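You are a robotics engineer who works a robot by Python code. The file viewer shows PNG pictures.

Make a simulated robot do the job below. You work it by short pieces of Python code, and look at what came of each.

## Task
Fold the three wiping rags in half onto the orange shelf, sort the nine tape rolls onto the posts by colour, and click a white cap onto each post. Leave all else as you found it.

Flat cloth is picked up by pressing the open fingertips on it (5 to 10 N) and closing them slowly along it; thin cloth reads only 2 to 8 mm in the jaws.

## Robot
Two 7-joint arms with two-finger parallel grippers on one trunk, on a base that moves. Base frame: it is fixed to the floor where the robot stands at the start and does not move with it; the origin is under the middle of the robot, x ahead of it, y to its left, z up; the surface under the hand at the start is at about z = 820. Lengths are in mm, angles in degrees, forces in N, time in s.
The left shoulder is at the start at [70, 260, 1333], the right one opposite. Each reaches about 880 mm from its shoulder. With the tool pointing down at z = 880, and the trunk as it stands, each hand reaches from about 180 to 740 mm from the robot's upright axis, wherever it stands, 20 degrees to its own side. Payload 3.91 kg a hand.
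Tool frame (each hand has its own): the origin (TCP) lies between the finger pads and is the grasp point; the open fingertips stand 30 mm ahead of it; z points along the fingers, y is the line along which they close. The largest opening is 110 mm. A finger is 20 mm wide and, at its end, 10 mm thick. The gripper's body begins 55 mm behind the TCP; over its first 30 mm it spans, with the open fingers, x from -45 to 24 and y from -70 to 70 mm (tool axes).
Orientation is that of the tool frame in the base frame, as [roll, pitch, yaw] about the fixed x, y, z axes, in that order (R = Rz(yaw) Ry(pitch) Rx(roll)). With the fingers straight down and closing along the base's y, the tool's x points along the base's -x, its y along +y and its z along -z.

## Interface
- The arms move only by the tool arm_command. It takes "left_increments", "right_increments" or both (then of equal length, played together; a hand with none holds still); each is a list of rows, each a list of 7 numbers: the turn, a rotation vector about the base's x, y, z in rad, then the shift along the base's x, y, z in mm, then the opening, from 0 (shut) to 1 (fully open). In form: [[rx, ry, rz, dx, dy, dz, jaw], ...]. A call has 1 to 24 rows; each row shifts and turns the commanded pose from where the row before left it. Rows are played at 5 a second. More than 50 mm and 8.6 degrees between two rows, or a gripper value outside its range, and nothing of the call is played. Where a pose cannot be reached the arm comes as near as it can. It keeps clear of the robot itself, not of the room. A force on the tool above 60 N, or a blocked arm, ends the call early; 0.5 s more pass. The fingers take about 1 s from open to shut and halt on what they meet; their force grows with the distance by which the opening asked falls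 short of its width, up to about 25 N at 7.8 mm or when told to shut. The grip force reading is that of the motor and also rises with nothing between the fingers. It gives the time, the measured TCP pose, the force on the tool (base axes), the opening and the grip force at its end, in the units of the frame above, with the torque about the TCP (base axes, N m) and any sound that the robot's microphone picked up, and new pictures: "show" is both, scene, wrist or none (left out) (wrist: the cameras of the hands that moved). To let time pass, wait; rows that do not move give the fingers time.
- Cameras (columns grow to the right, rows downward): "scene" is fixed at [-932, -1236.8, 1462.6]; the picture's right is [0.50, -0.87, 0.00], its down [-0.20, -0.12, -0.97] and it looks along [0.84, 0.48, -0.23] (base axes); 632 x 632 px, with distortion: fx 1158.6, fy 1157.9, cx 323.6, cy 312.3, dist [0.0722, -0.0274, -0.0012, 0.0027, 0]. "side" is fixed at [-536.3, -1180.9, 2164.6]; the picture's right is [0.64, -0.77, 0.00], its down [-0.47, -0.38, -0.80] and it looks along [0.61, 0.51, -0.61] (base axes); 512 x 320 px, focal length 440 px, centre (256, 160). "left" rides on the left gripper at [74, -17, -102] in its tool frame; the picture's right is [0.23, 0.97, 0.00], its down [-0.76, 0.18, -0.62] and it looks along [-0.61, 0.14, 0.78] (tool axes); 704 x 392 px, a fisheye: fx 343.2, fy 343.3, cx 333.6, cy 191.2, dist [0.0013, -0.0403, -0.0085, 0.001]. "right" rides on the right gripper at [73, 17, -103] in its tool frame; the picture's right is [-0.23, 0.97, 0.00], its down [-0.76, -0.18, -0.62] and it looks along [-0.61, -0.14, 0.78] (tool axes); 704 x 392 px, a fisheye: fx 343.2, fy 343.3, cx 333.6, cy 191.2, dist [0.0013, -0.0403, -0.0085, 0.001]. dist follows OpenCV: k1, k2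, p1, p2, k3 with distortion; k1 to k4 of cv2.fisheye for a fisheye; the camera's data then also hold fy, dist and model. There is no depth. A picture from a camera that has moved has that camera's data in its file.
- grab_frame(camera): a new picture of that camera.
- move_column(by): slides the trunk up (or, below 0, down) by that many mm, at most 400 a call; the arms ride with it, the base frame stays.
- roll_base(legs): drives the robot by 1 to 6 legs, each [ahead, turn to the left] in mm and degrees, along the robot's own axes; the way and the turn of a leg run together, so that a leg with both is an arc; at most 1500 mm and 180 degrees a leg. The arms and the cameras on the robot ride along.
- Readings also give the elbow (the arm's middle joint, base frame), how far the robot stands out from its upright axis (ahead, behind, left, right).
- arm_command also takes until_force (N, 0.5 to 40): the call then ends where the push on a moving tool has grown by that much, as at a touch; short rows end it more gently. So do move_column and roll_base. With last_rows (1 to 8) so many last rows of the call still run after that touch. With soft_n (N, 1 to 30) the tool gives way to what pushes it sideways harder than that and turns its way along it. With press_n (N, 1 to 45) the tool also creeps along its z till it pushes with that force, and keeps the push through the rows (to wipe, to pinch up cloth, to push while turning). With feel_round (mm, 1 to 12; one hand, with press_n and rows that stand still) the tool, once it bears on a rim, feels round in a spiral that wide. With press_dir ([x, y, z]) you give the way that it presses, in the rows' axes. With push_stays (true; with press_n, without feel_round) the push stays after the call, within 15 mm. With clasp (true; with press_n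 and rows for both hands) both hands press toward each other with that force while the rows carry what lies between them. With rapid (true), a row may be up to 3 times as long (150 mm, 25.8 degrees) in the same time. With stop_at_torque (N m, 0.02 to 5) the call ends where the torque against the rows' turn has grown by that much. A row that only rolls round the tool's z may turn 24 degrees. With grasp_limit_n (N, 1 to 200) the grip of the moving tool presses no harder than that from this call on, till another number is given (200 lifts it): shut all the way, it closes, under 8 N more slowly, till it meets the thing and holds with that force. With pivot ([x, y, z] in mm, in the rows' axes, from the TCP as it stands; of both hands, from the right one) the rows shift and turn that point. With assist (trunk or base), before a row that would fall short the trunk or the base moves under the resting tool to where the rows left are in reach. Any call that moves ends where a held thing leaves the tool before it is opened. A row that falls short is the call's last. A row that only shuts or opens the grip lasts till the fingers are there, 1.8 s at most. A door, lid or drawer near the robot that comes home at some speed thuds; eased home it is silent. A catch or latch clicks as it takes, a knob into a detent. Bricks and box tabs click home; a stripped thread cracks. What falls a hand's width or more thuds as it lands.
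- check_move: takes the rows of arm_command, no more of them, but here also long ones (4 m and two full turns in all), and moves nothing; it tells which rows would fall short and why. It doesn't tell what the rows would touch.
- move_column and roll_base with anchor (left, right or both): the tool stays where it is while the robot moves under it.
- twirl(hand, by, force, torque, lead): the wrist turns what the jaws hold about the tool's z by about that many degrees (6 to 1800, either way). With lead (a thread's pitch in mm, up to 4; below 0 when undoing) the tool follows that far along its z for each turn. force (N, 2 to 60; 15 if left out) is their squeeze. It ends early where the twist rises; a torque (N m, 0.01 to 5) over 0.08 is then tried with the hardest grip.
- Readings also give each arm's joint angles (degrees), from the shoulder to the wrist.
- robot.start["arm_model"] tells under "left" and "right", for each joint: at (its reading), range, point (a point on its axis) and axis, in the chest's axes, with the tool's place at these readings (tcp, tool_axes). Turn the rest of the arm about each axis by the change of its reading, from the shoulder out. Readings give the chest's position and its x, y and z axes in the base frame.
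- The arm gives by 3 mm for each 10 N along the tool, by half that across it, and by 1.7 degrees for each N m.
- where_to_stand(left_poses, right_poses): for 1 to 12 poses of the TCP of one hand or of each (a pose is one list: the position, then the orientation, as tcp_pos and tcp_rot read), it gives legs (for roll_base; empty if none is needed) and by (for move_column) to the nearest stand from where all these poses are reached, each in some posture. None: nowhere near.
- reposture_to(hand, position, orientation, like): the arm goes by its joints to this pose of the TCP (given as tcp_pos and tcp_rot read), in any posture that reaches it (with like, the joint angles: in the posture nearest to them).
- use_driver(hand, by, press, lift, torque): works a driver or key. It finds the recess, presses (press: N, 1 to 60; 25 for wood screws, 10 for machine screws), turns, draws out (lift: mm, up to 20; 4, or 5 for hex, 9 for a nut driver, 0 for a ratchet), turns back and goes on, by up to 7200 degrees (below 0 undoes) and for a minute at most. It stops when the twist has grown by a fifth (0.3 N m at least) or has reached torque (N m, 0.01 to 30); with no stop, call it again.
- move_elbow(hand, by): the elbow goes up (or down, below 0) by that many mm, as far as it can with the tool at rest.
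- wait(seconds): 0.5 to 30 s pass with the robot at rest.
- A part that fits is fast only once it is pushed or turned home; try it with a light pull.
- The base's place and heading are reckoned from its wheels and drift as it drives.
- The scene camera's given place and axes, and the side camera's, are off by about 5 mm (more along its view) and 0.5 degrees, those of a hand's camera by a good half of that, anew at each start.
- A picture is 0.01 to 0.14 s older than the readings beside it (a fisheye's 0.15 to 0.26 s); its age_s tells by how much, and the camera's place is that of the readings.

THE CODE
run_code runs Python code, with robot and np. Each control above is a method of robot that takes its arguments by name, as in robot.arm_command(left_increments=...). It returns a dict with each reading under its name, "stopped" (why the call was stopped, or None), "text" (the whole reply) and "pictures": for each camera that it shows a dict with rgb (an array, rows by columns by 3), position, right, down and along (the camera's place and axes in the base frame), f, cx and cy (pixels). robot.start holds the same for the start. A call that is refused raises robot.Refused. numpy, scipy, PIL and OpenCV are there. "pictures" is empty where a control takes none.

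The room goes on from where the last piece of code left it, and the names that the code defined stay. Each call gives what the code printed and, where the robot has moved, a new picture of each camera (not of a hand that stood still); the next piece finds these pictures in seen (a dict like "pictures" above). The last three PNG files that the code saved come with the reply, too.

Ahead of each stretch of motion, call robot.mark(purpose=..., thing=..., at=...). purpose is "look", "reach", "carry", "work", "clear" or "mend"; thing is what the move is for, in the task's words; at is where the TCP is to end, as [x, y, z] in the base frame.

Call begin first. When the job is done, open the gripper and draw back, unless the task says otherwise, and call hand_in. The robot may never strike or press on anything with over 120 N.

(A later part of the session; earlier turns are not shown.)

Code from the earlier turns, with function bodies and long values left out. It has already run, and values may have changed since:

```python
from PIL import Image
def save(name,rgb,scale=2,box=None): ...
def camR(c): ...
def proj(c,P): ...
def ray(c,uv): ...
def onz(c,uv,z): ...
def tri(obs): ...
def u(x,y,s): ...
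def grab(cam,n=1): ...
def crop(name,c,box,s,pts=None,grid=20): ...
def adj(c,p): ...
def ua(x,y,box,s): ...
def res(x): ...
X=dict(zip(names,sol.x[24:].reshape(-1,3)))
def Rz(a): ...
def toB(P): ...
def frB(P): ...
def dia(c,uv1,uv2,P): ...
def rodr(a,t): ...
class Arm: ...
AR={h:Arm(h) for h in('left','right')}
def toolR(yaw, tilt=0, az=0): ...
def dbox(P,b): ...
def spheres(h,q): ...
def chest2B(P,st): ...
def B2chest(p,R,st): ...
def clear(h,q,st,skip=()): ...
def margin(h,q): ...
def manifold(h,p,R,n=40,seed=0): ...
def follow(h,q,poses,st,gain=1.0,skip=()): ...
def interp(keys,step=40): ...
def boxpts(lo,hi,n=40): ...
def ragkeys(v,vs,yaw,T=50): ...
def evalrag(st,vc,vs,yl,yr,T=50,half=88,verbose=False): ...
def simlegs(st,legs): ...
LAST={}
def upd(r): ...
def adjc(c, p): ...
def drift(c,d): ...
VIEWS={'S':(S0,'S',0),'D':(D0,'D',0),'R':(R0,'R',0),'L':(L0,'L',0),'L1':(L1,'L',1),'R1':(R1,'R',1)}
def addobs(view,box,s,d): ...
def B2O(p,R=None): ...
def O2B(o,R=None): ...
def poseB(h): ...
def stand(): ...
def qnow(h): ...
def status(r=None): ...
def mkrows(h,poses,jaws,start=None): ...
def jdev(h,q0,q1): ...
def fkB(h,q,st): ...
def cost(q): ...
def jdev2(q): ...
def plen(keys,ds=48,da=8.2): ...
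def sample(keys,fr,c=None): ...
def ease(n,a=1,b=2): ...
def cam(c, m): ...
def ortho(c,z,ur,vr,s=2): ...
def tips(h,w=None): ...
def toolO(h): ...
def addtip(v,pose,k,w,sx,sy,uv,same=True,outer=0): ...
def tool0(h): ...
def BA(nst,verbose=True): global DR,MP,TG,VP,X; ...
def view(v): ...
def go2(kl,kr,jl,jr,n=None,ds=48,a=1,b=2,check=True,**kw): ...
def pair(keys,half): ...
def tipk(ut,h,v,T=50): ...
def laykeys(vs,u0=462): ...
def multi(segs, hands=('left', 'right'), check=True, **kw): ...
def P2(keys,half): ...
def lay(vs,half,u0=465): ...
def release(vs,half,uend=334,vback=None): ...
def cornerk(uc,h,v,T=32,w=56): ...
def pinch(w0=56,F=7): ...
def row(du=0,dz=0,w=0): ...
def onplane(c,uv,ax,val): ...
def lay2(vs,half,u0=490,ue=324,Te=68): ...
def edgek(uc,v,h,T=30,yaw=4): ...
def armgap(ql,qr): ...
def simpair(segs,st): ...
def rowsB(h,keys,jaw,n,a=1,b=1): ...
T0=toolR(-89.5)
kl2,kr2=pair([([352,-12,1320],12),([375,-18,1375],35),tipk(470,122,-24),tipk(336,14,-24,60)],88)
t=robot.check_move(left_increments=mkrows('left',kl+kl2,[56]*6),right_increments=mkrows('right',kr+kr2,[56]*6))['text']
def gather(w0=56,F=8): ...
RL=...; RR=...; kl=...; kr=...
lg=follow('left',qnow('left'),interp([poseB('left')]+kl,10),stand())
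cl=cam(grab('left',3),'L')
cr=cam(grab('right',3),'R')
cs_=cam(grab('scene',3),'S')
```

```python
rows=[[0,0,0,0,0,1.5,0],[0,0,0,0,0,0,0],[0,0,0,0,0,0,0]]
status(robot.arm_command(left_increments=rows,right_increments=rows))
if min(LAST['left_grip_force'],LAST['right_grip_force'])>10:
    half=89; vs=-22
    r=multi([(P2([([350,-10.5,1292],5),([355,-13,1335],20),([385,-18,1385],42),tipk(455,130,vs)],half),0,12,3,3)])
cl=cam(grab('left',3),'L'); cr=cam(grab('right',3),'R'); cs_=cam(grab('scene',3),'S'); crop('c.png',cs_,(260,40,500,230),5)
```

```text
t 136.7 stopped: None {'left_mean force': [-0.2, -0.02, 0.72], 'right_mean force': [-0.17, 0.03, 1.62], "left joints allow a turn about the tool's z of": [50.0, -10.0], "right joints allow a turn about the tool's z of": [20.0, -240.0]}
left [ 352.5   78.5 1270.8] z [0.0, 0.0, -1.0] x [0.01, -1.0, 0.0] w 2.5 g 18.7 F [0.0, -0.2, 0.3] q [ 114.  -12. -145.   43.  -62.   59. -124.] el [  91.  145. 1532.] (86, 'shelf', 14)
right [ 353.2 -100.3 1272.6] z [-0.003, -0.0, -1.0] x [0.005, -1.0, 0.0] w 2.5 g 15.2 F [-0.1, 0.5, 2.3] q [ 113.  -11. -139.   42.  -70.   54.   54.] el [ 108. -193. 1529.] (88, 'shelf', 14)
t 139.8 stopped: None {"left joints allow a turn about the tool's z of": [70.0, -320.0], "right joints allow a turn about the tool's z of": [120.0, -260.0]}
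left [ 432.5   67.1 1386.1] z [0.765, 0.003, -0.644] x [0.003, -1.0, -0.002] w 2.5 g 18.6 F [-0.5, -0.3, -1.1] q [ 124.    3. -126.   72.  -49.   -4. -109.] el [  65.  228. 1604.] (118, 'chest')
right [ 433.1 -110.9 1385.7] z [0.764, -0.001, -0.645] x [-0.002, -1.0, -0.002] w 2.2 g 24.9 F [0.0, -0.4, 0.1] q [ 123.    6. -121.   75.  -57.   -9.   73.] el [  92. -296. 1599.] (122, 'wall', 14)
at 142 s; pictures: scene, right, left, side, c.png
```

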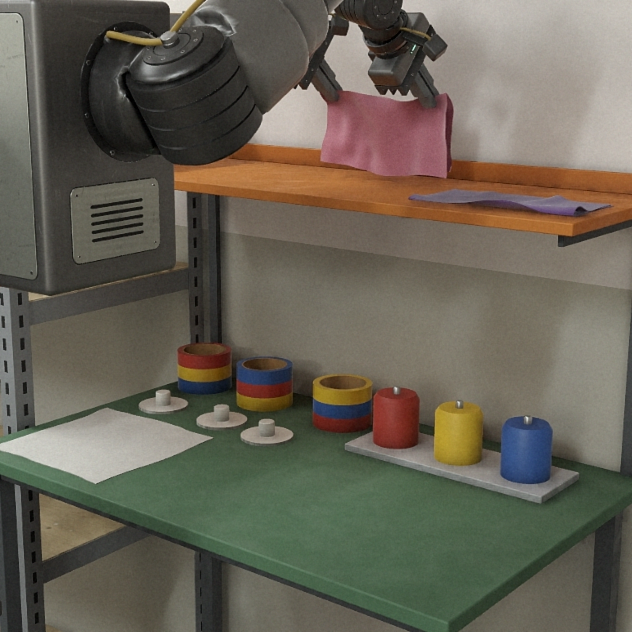

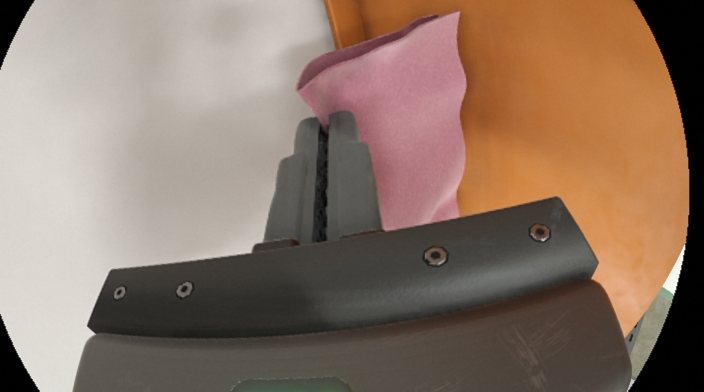

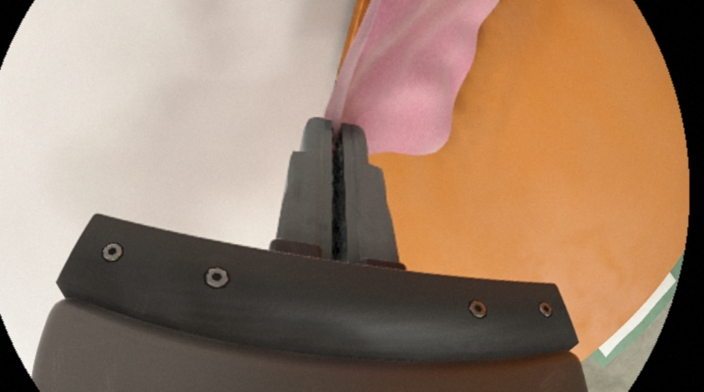

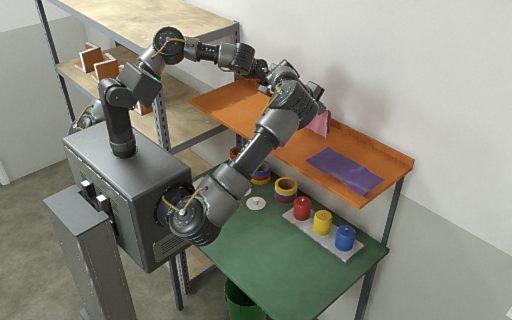

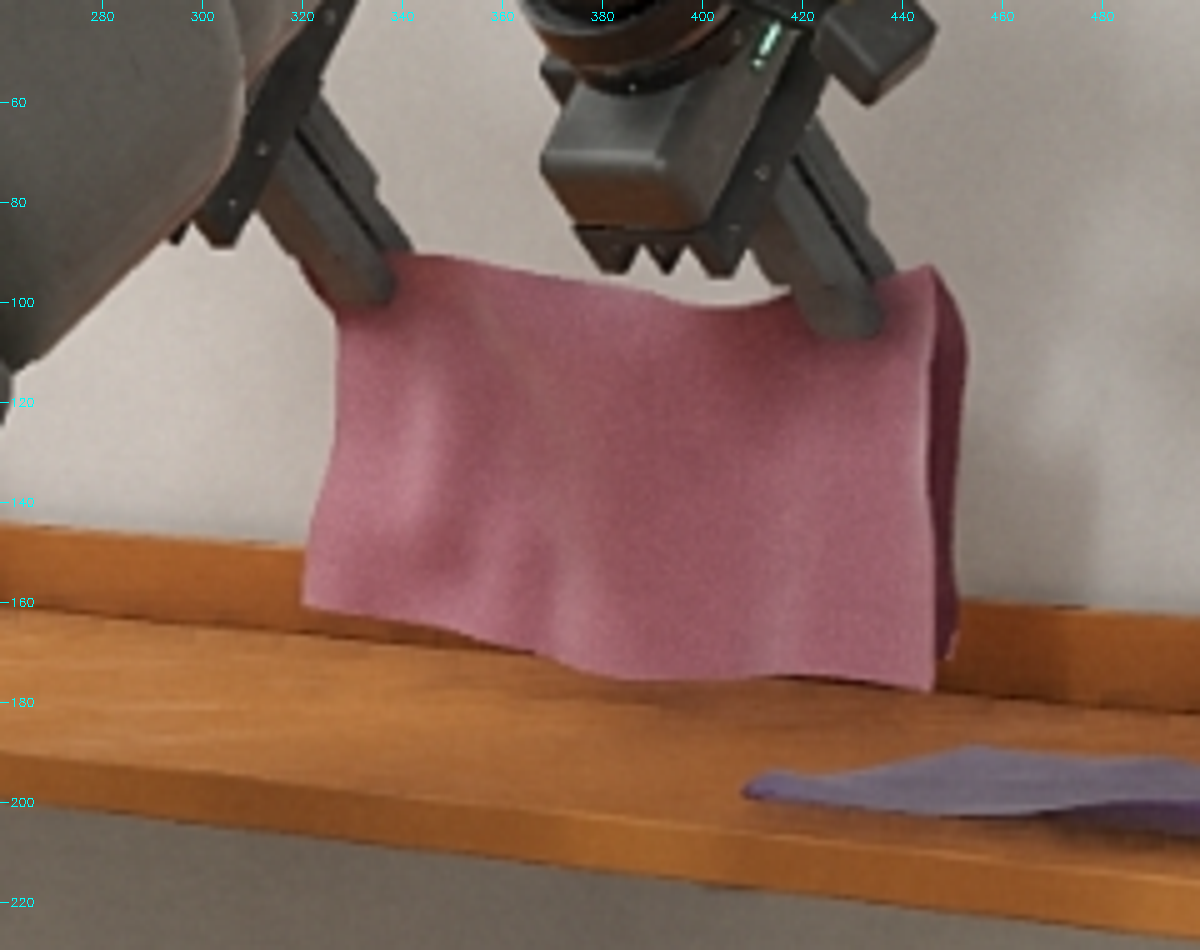

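```python
vs=-28
robot.mark(purpose='work',thing='pink rag',at=B2O([298,vs-half,1266]).tolist())
r=multi([(P2([tipk(476,122,vs)],half),0,3,1,1),
       (P2([tipk(460,108,vs),tipk(434,88,vs,53),tipk(400,58,vs,58),tipk(362,30,vs,64),tipk(328,17,vs,68)],half),0,13,1,2)])
cl=cam(grab('left',2),'L'); cr=cam(grab('right',2),'R'); cs_=cam(grab('scene',2),'S')
crop('a.png',cs_,(200,110,500,230),5)
Image.fromarray(np.hstack([ortho(c,1241,(250,560),(-200,130),1.5) for c in (cl,cr)])).save('b.png')
```

```text
t 145.2 stopped: None {"left joints allow a turn about the tool's z of": [110.0, -240.0], "right joints allow a turn about the tool's z of": [40.0, -300.0]}
left [ 300.4   61.1 1266.5] z [0.927, -0.001, -0.375] x [-0.002, -1.0, -0.002] w 2.5 g 18.5 F [-0.2, 0.4, -1.4] q [ 116.    0. -127.  113.  -72.  -53.  -63.] el [  89.  213. 1556.] (27, 'shelf', 16)
right [ 300.6 -117.2 1266.1] z [0.928, 0.001, -0.373] x [0.003, -1.0, 0.005] w 2.2 g 24.9 F [0.0, -0.6, -0.2] q [ 119.   -3. -132.  116.  -77.  -50.  130.] el [ 103. -238. 1569.] (26, 'shelf', 16)
at 145 s; pictures: scene, right, left, side, a.png, b.png
```

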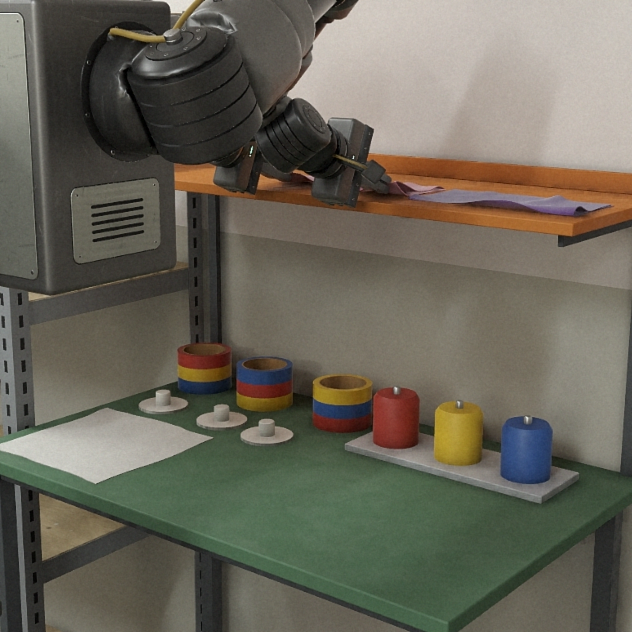

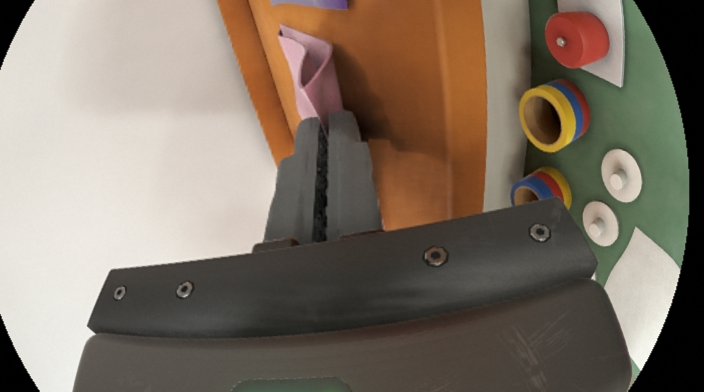

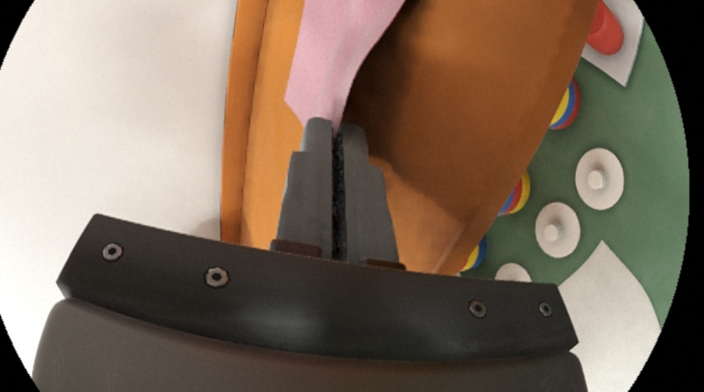

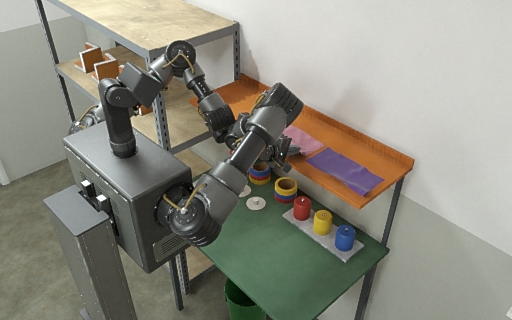

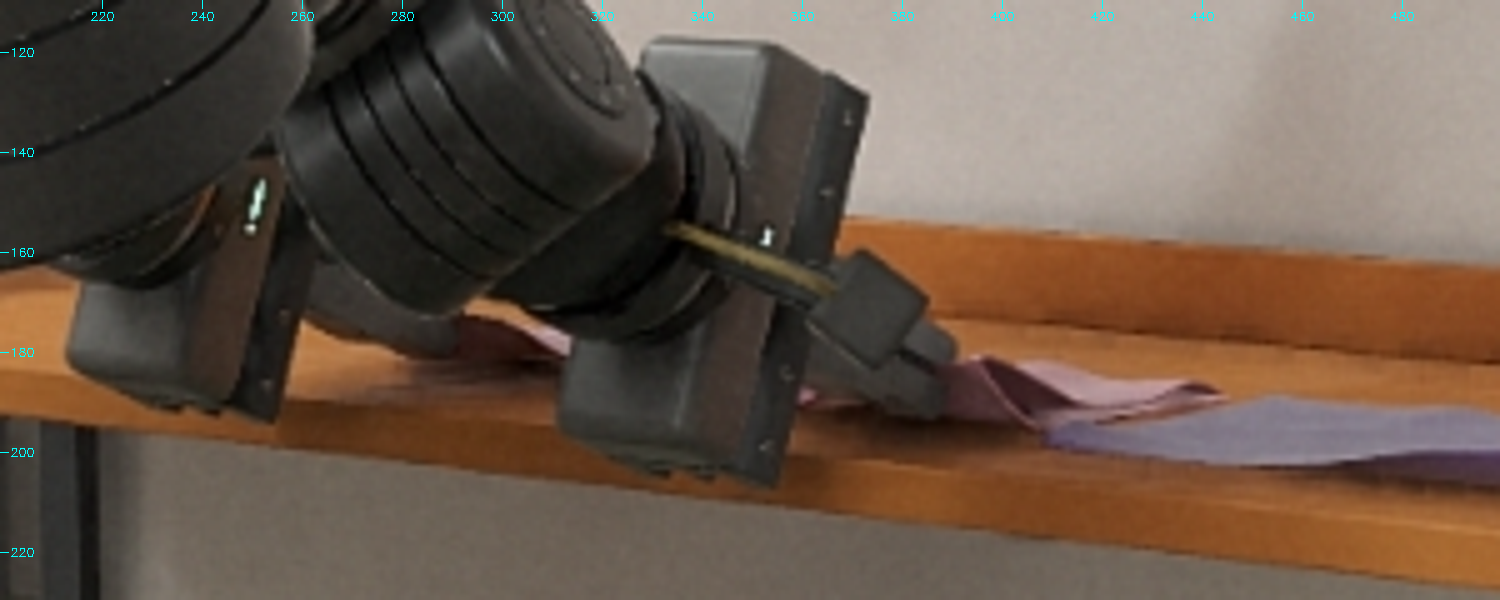

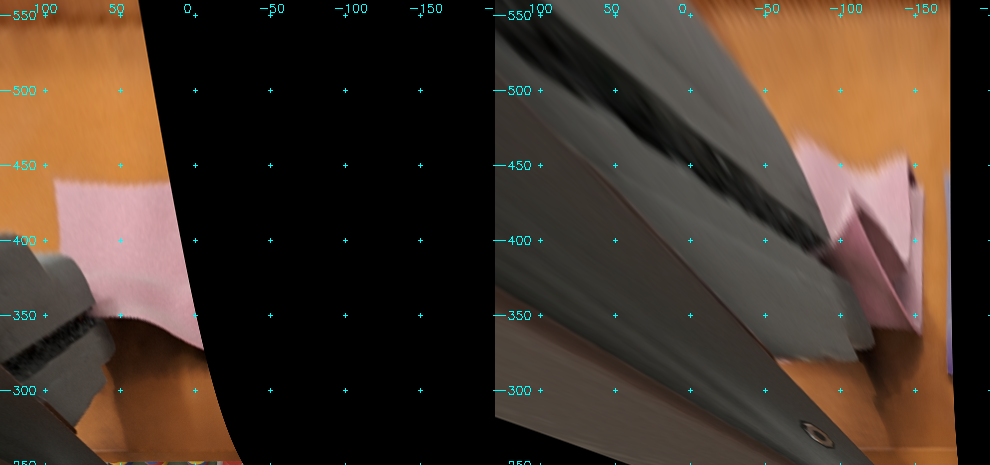

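```python
robot.mark(purpose='clear',thing='pink rag',at=B2O([130,-108,1305]).tolist())
r=multi([(P2([tipk(329,24,vs,68)],half),20,3,0,2),
       (P2([tipk(292,32,vs,64),tipk(245,50,vs+3,50),([130,-19,1305],30)],half),([0,0.45,1],[20,20,56]),10,2,2)])
cl=cam(grab('left',3),'L'); cr=cam(grab('right',3),'R'); cs_=cam(grab('scene',3),'S'); cd=cam(grab('side',3),'D')
crop('a.png',cs_,(230,130,480,220),6)
Image.fromarray(np.hstack([ortho(c,1241,(250,500),(-200,130),1.6) for c in (cl,cr,cd)])).save('b.png')
```

```text
t 148.5 stopped: None {"left joints allow a turn about the tool's z of": [110.0, -230.0], "right joints allow a turn about the tool's z of": [40.0, -290.0]}
left [ 130.1   70.2 1305.1] z [0.502, -0.0, -0.865] x [-0.0, -1.0, 0.0] w 55.4 g 0.0 F [0.4, 0.1, -0.5] q [ 134.    9. -111.  133.  -65.   -3.  -61.] el [  18.  266. 1663.] (127, 'chest')
right [ 129.6 -107.8 1304.6] z [0.502, -0.002, -0.865] x [0.001, -1.0, 0.003] w 56.3 g 0.0 F [0.0, -0.3, 0.2] q [ 136.    5. -112.  133.  -65.   -1.  127.] el [  35. -293. 1673.] (118, 'chest')
at 149 s; pictures: scene, right, left, side, a.png, b.png
```

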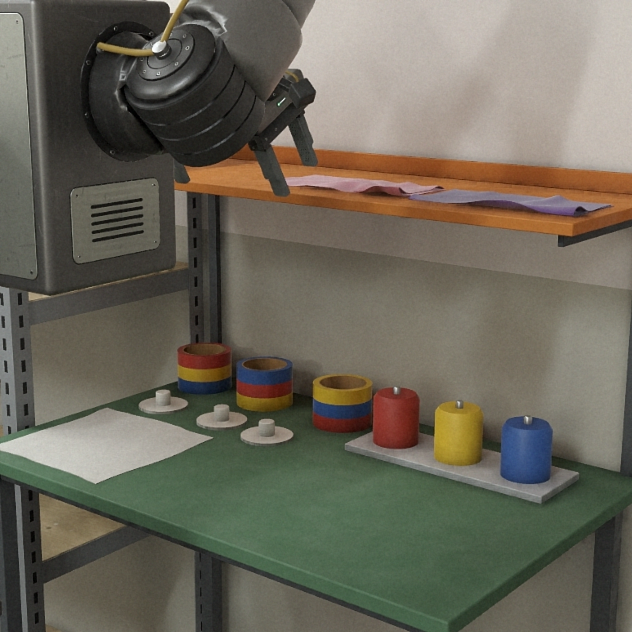

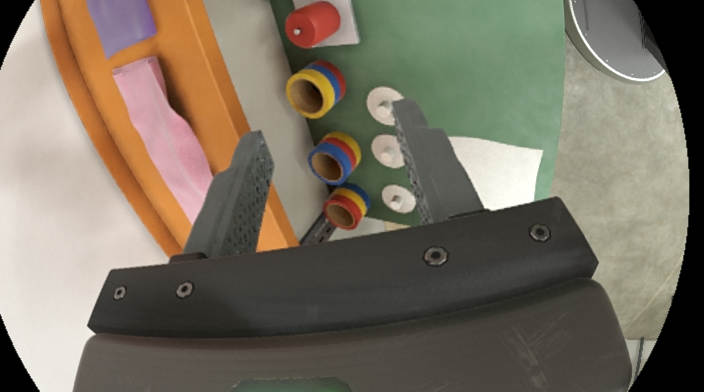

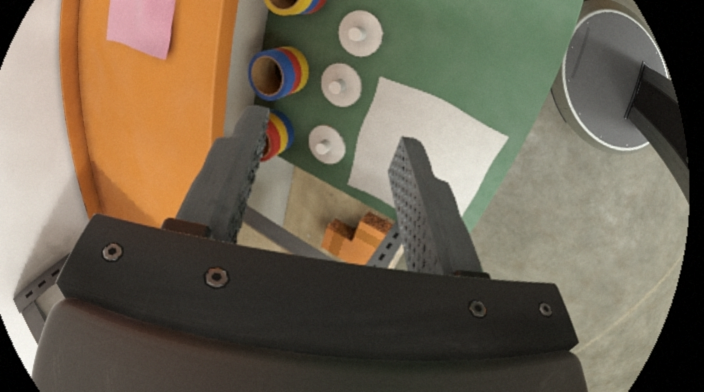

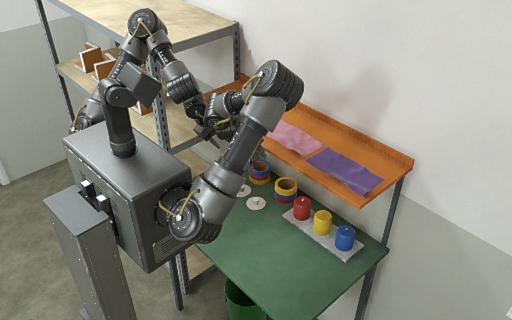

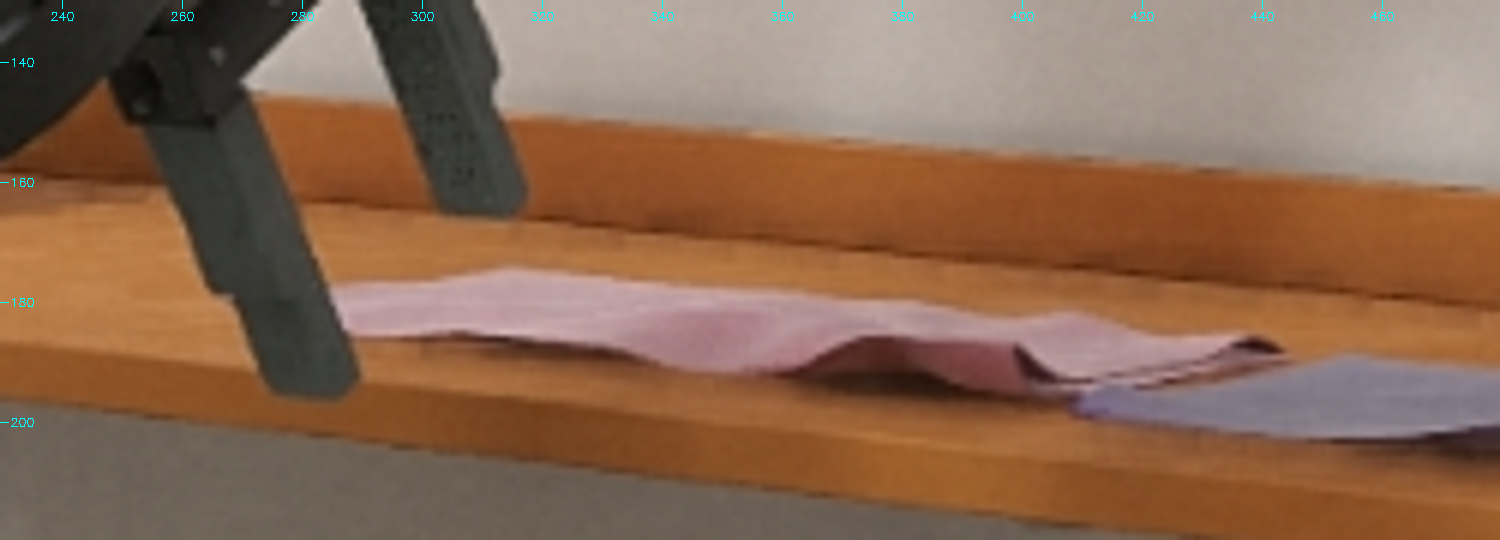

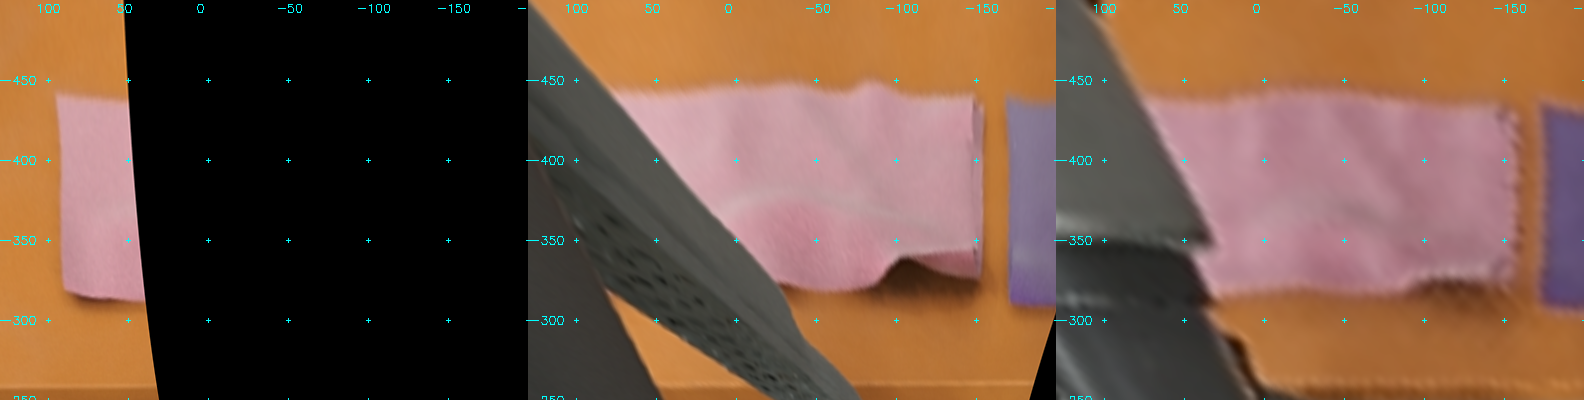

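```python
st=stand(); print(st,[min(clear(h,qnow(h),s) for s in simlegs(st,[[0,21.5]])) for h in AR],[clear(h,qnow(h),(st[0],st[1],st[2]+21.5,st[3]-75)) for h in AR])
robot.mark(purpose='reach',thing='white rag',at=B2O([155,208,851]).tolist())
status(robot.roll_base(legs=[[0,21.5]])); status(robot.move_column(by=-75)); st=stand(); print(st)
wR=toolR(-89)
segs=[(dict(left=[([120,305,1130],toolR(-80,16)),([150,366,965],wR)],right=[([150,125,1130],toolR(-80,16)),([154,188,965],wR)]),56,10,2,3)]
print(simpair(segs,st)); r=multi(segs)
```

```text
(np.float64(-316.1218545684132), np.float64(-42.151990331263164), np.float64(2.6689618626306544), np.float64(1405.3999999999999)) [(127, 'chest'), (118, 'chest')] [(127, 'chest'), (118, 'chest')]
t 150.6 stopped: None {}
left [  55.6  229.3 1304.1] z [0.467, 0.187, -0.864] x [0.373, -0.928, 0.0] w 55.4 g 0.0 F [0.1, 0.3, -0.6] q [ 134.    9. -111.  134.  -65.   -3.  -61.] el [-121.  368. 1662.] (126, 'chest')
right [ 121.3   63.8 1304.8] z [0.467, 0.183, -0.865] x [0.374, -0.927, 0.005] w 56.3 g 0.0 F [0.0, -0.3, 0.4] q [ 136.    5. -112.  133.  -65.   -1.  127.] el [ 104. -144. 1673.] (118, 'chest')
t 152.1 stopped: None {}
left [  55.9  228.1 1229.9] z [0.467, 0.187, -0.864] x [0.373, -0.928, 0.0] w 55.4 g 0.0 F [0.0, 0.0, -0.6] q [ 134.    9. -111.  134.  -65.   -3.  -61.] el [-122.  368. 1587.] (127, 'chest')
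right [ 121.4   62.6 1230.4] z [0.468, 0.185, -0.864] x [0.373, -0.928, 0.003] w 56.3 g 0.1 F [0.2, -0.7, 0.2] q [ 137.    5. -112.  134.  -65.   -1.  127.] el [ 104. -144. 1598.] (118, 'chest')
(np.float64(-316.4053296947108), np.float64(-42.292139725733946), np.float64(24.51544562723012), np.float64(1330.1999999999998))
([39, 39, 37, 36, 39, 39, 40, 40, 40, 40], True, (38, 'rackpost', 8))
t 154.8 stopped: None {"left joints allow a turn about the tool's z of": [40.0, -320.0], "right joints allow a turn about the tool's z of": [70.0, -300.0]}
left [149.7 366.8 964.1] z [0.002, 0.0, -1.0] x [0.013, -1.0, 0.0] w 55.4 g 0.1 F [0.1, -0.1, 0.1] q [  96.   13. -127.   77.  -56.   13. -138.] el [ -46.  435. 1350.] (40, 'rackpost', 11)
right [153.8 188.3 964.8] z [0.002, 0.0, -1.0] x [0.017, -1.0, -0.0] w 56.3 g 0.0 F [0.1, -0.1, 0.4] q [  95.   -9. -124.   76.  -57.   12.  111.] el [ 158.  -20. 1347.] (64, 'shelf', 10)
at 155 s; pictures: scene, right, left, side
```

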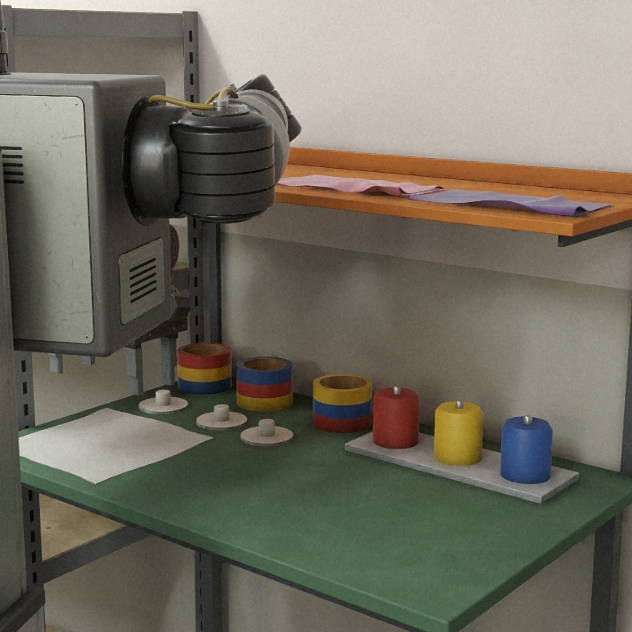

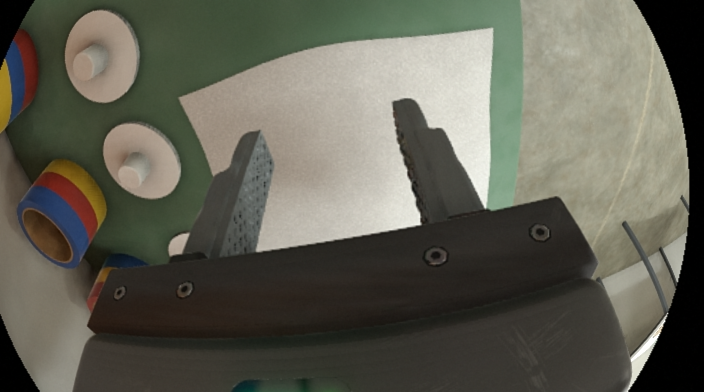

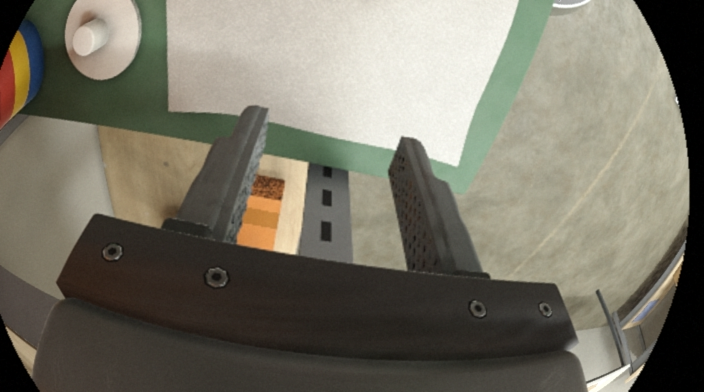

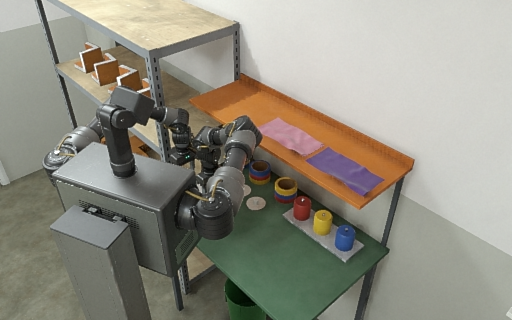

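```python
L4=grab('left',3); R4=grab('right',3); cl,cr=cam(L4,'L'),cam(R4,'R')
print(onz(cl,[(169,110),(458,166)],821.3)); print(onz(cr,[(179,97),(493,28)],821.3))
print('post face',onplane(cl,[(304,200),(351,200)],1,459))
XB=toB(np.array(list(X.values())))
crop('a.png',cl,(0,0,520,260),3,XB); crop('b.png',cr,(0,0,520,330),3,XB)
half=89; vs=244
kl,kr=pair([([153,297,851],0),([153,294,990],0),([165,268,1180],20),([185,vs+4,1350],45),([230,vs,1392],50),tipk(455,121,vs),tipk(400,66,vs,56),tipk(322,17,vs,66)],half)
print(robot.check_move(left_increments=mkrows('left',kl,[0]*8),right_increments=mkrows('right',kr,[0]*8))['text'])
for h,k in(('left',kl),('right',kr)):
    lg=follow(h,qnow(h),interp([poseB(h)]+k),stand(),gain=1.5); print(h,all(l[1] for l in lg),sorted(set(l[2] for l in lg))[:5])
```

```text
[[273.2 430.8 821.3]
 [ 20.5 424.9 821.3]]
[[281.  185.6 821.3]
 [ 28.  180.1 821.3]]
post face [[148.1 459.  866.2]
 [111.1 459.  855.2]]
every row is in reach
left True [(20, 'rackpost', 11), (21, 'rackmid', 11), (22, 'rackpost', 11), (23, 'rackpost', 11), (24, 'shelf', 16)]
right True [(24, 'shelf', 16), (34, 'shelf', 16), (35, 'shelf', 16), (42, 'shelf', 14), (43, 'shelf', 14)]
at 155 s; pictures: scene, side, a.png, b.png
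```

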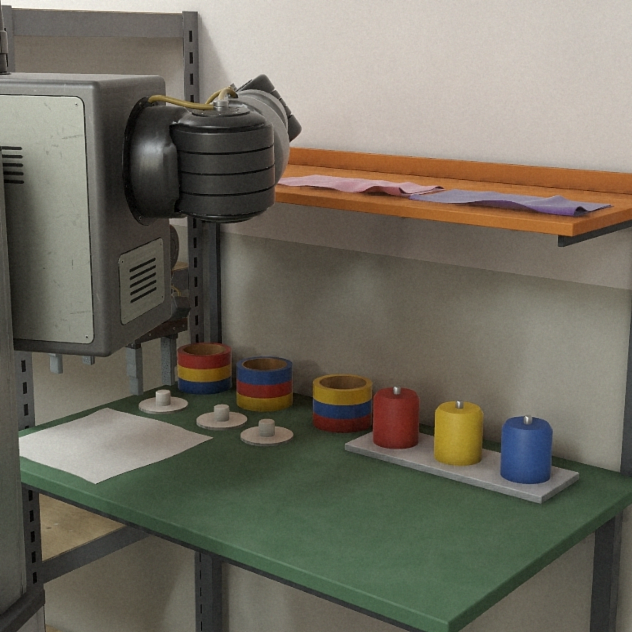

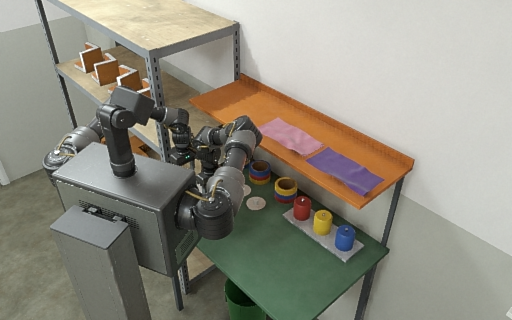

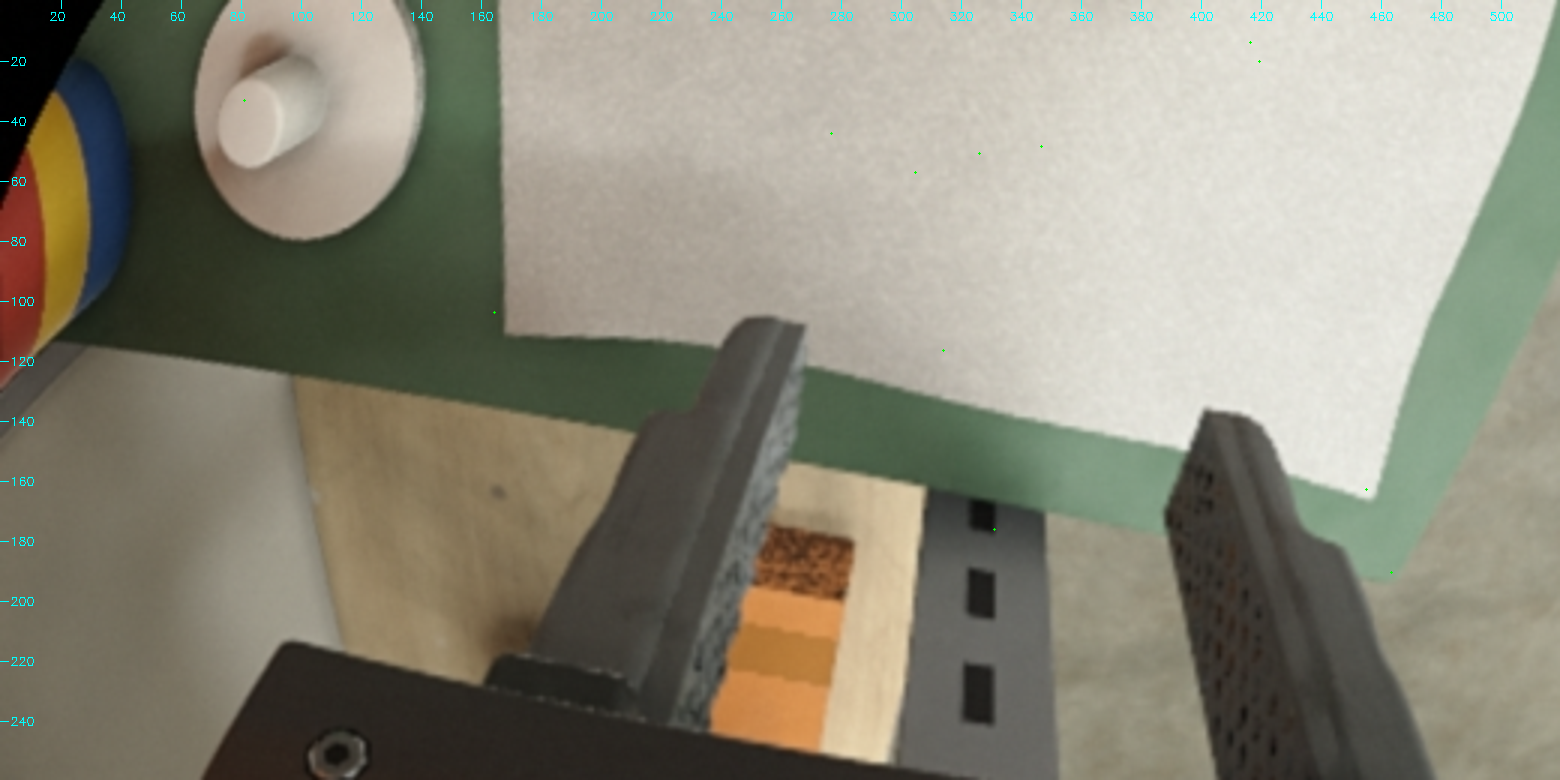

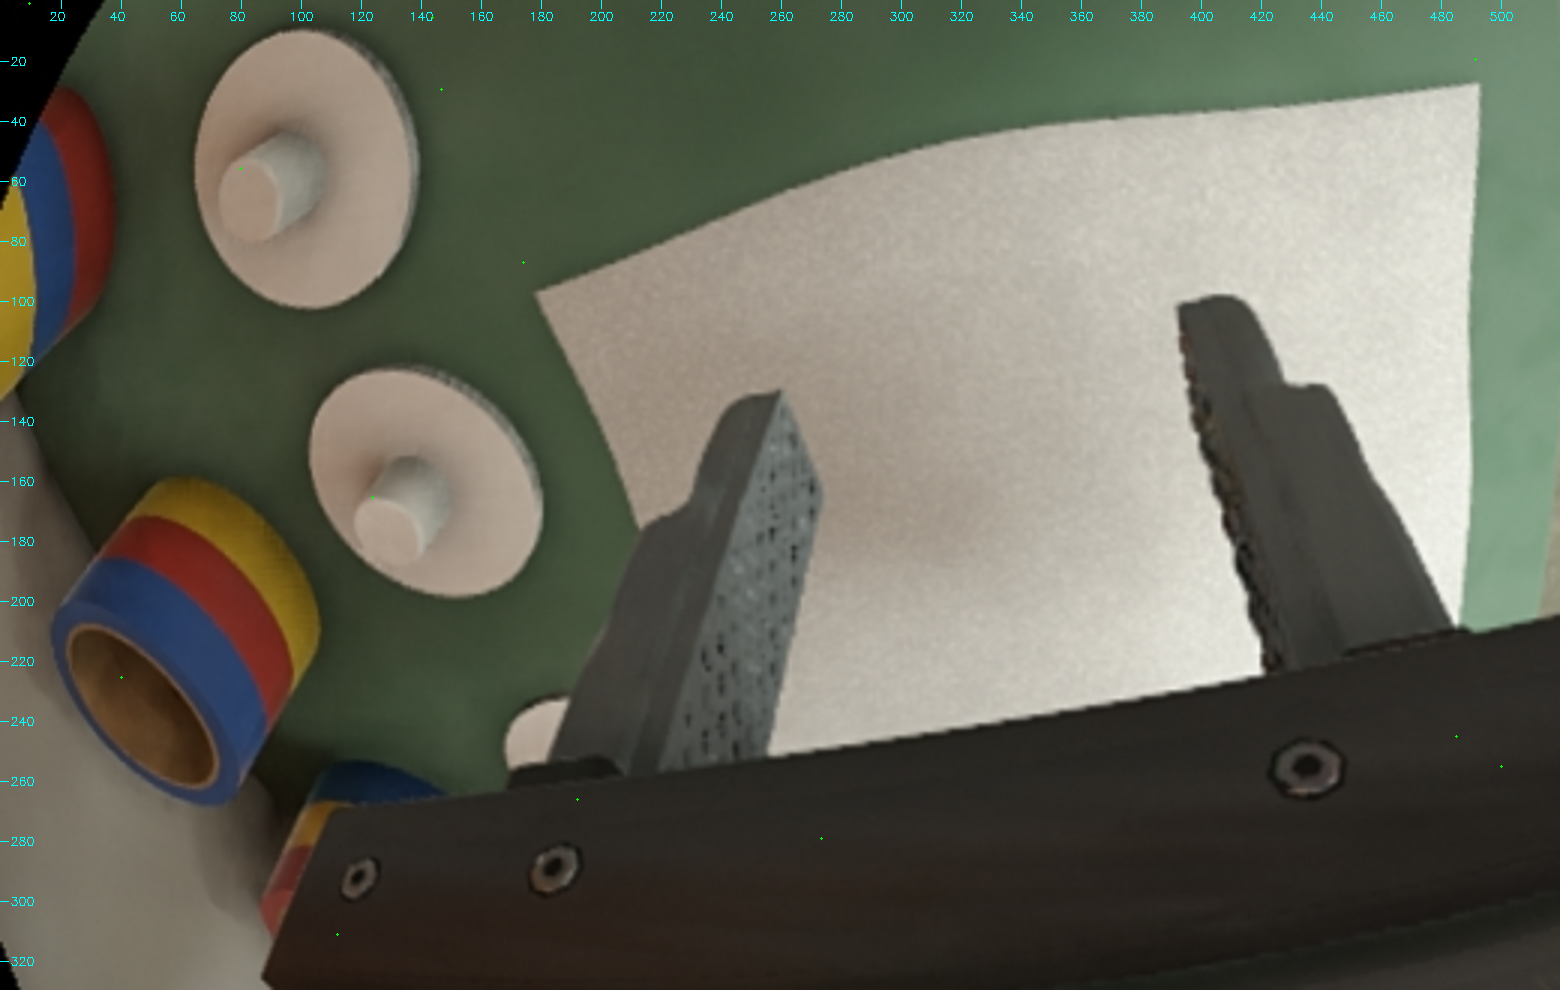

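```python
VIEWS.update(L4=(L4,'L',3),R4=(R4,'R',3))
addobs('L4',(0,0),3,dict(wh_fl=(504,334),wh_nl=(1375,499),cap3=(248,124),tab_nl=(1396,581)))
addobs('R4',(0,0),3,dict(wh_fr=(534,292),wh_nr=(1480,83),cap1=(249,199),cap2=(388,531),st2=(142,707)))
BA(3); DK=DR[3].copy(); status()
B=lambda n: toB(X[n])
ml=(B('wh_fl')+B('wh_nl'))/2; mr=(B('wh_fr')+B('wh_nr'))/2; print(ml,mr)
pl_=ml+(mr-ml)*38/np.linalg.norm(mr-ml); pr_=mr+(ml-mr)*33/np.linalg.norm(mr-ml); print(pl_,pr_)
wR=toolR(-90+np.degrees(np.arctan2(mr[0]-ml[0],ml[1]-mr[1])))
robot.mark(purpose='reach',thing='white rag',at=B2O([pr_[0],pr_[1],851]).tolist())
go2([([pl_[0],pl_[1],885],wR),([pl_[0],pl_[1],854.5],wR)],[([pr_[0],pr_[1],885],wR),([pr_[0],pr_[1],854.5],wR)],56,56,n=6)
```

```text
S [-2.4 -1.5  6.2] [-0.07, -0.05, -0.46]
D [-2.  -1.9 -4.5] [0.14, 0.09, -0.3]
R [2.  1.2 1.6] [-0.05, 0.05, -0.04]
L [ 1.3 -1.9  3.9] [-0.16, 0.12, -0.45]
R [0.  0.1 0.1] [-0.12, -0.02, -0.02]
L [-0.1 -0.  -0.2] [-0.02, -0.0, -0.04]
L1 [0.4 0.  0.1] [0.05, 0.06, -0.04]
R1 [ 0.2 -0.1  0.2] [0.04, 0.03, -0.06]
L2 [-0.3 -0.7  0. ] [0.13, -0.03, -0.08]
R2 [ 0.9 -0.8  0.2] [0.08, 0.2, 0.07]
L3 [-0.2  1.1 -0.5] [-0.15, -0.06, -0.13]
R3 [ 0.  -0.2 -0.6] [0.06, -0.06, 0.01]
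L4 [-0.   0.3  0.7] [-0.09, 0.02, -0.0]
R4 [-0.3 -1.2  0.2] [0.12, -0.03, 0.03]
[None, [10.35, 6.1, -0.07], [10.58, 4.76, -0.4], [11.75, 4.72, -0.81]] [-0.2  1.   0.8]
[[-0.3, 0.1], [-0.2, 0.8], [-0.3, 1.1], [-0.8, 0.6], [-1.0, 0.7], [-1.9, 1.2], [0.2, 0.1], [0.3, -0.8], [1.2, -1.8], [0.8, -5.5], [1.4, -0.8], [0.3, 0.8], [-0.2, -0.7], [0.2, -0.4], [-0.2, 0.9], [0.2, 1.3]]
pu_fl [ 279.8 -167.   821.4] []
pu_fr [ 280.2 -415.2  821.1] [('S', [0.9, -1.0])]
pu_nl [  28.  -165.1  821.2] [('D', [-1.1, -0.2])]
pi_fl [286.2 121.9 821. ] [('D', [-0.2, -0.8])]
pi_fr [ 273.5 -127.3  820.5] [('S', [1.1, -0.3])]
pi_nl [ 33.9 136.3 821.2] [('S', [-0.7, -0.1]), ('D', [-0.1, -0.7])]
pi_nr [  21.5 -111.9  821.9] []
wh_fl [277.6 425.6 821.1] []
wh_fr [282.1 175.8 820.7] [('S', [0.7, -0.5])]
wh_nr [ 28.8 173.4 820.8] []
wh_nl [ 24.3 421.9 821.5] []
tab_nl [  1.5 449.5 819.8] []
sh_nr [ 266.9 -440.9 1237.9] []
sh_nl [ 262.1  451.5 1236.7] []
redpin [430.5 -81.1 921.1] [('R3', [-0.8, 0.5])]
bluepin [ 429.7 -311.1  922. ] []
yelpin [ 429.1 -195.8  922.2] []
cap1 [339.8 111.5 847.4] []
cap2 [351.  221.5 847. ] []
cap3 [348.4 359.4 846.1] [('L', [-0.8, 0.2])]
st1 [476.5  59.9 890.3] []
st2 [478.3 235.1 890.7] []
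st3 [480.6 384.5 891.5] []
base_nl [372.  -24.1 831.2] [('S', [-0.0, -1.0]), ('L', [-0.2, 0.8])]
base_nr [ 372.4 -367.2  830.9] [('D', [0.6, 0.8])]
base_fr [ 492.  -366.7  830. ] []
pu_nr [  29.  -413.3  821.4] []
tab_nr [   3.8 -445.1  819.2] []
left [152.5 360.9 964.1] z [0.002, -0.0, -1.0] x [-0.0, -1.0, 0.0] w 55.4 g 0.1 F [0.1, -0.1, 0.1] q [  96.   13. -127.   77.  -56.   13. -138.] el [ -42.  432. 1350.] (44, 'rackpost', 7)
right [154.2 182.4 964.8] z [0.002, 0.0, -1.0] x [0.003, -1.0, -0.0] w 56.3 g 0.0 F [0.1, -0.1, 0.4] q [  95.   -9. -124.   76.  -57.   12.  111.] el [ 156.  -26. 1347.] (64, 'shelf', 10)
[151.  423.8 821.3] [155.5 174.6 820.8]
[151.6 385.8 821.2] [154.9 207.6 820.8]
t 156.5 stopped: None {"left joints allow a turn about the tool's z of": [30.0, -360.0], "right joints allow a turn about the tool's z of": [140.0, -280.0]}
left [151.7 385.4 855.1] z [0.0, 0.0, -1.0] x [0.017, -1.0, 0.0] w 55.4 g 0.1 F [0.2, -0.1, 0.0] q [  83.   10. -132.   61.  -48.   13. -144.] el [ -37.  415. 1265.] (21, 'rackmid', 11)
right [154.8 207.5 853.7] z [-0.002, -0.002, -1.0] x [0.019, -1.0, 0.002] w 56.3 g 0.0 F [0.1, 0.0, 0.4] q [  77.  -16. -124.   50.  -59.    9.   94.] el [ 114.    4. 1235.] (79, 'shelf', 5)
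at 157 s; pictures: scene, right, left, side
```

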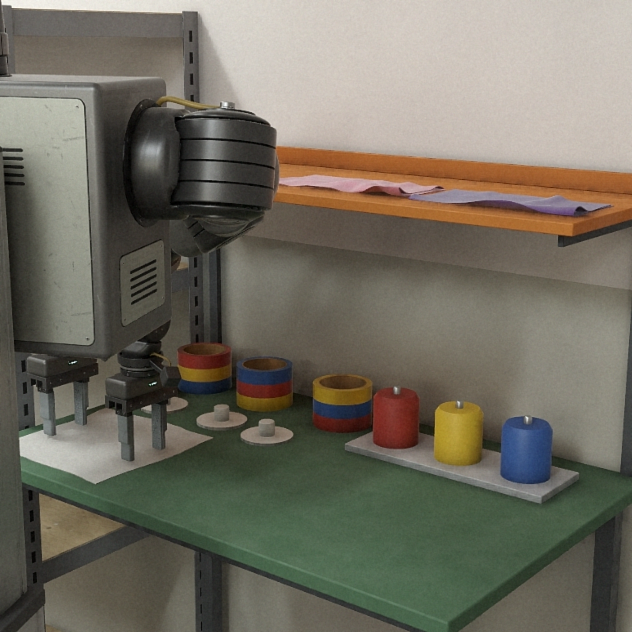

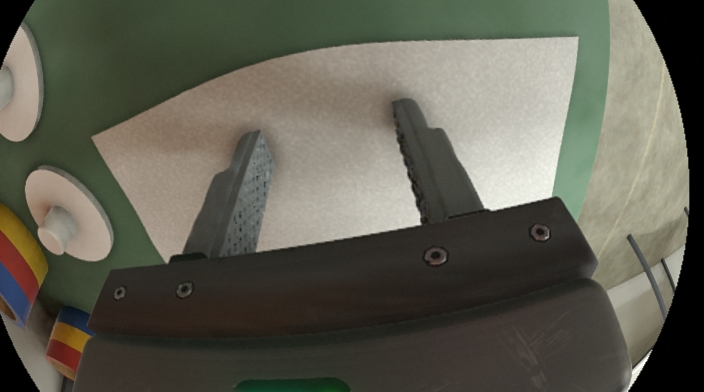

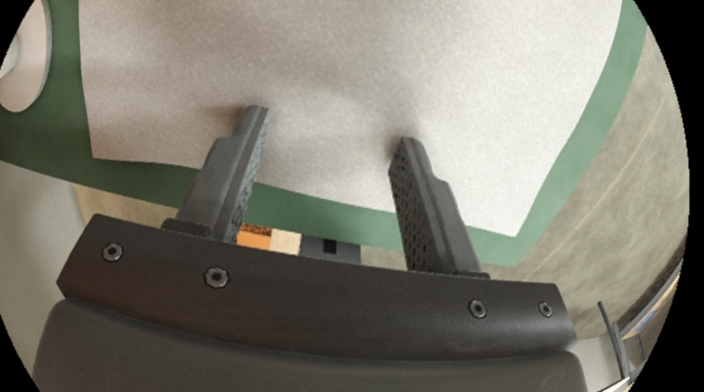

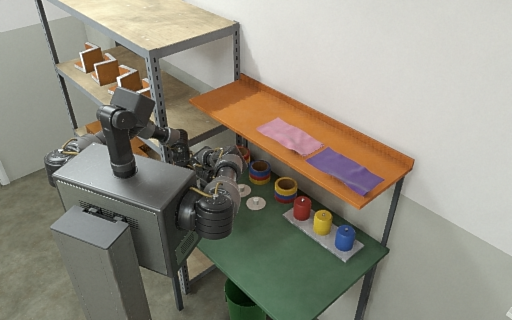

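```python
robot.mark(purpose='work',thing='white rag',at=B2O([pr_[0],pr_[1],851]).tolist())
r=gather()
cl=cam(grab('left',3),'L'); cr=cam(grab('right',3),'R'); cs_=cam(grab('scene',3),'S'); crop('c.png',cs_,(0,380,240,500),5)
Image.fromarray(np.hstack([ortho(c,821.3,(0,320),(140,460),2) for c in (cl,cr)])).save('b.png')
```

```text
t 158.6 stopped: stopped in row 6 (left hand): the held thing left the tool; the commanded pose is now the measured one {'left_mean force': [0.44, -0.02, 5.91], 'right_mean force': [0.67, -0.33, 6.28], "left joints allow a turn about the tool's z of": [30.0, -360.0], "right joints allow a turn about the tool's z of": [140.0, -280.0], 'stopped in row 6 (left hand)': 'the held thing left the tool; the commanded pose is now the measured one'}
left [152.4 384.9 850.9] z [0.0, 0.0, -1.0] x [0.019, -1.0, 0.0] w 43.1 g 0.4 F [-0.2, -0.6, 2.4] q [  83.   10. -132.   60.  -48.   14. -145.] el [ -37.  412. 1260.] (22, 'rackmid', 11)
right [155.7 207.7 852.2] z [0.0, -0.003, -1.0] x [0.014, -1.0, 0.003] w 42.6 g 0.3 F [-0.5, -0.8, 2.9] q [  77.  -16. -124.   49.  -59.    9.   94.] el [ 111.    5. 1232.] (82, 'shelf', 5)
at 159 s; pictures: scene, right, left, side, c.png, b.png
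```

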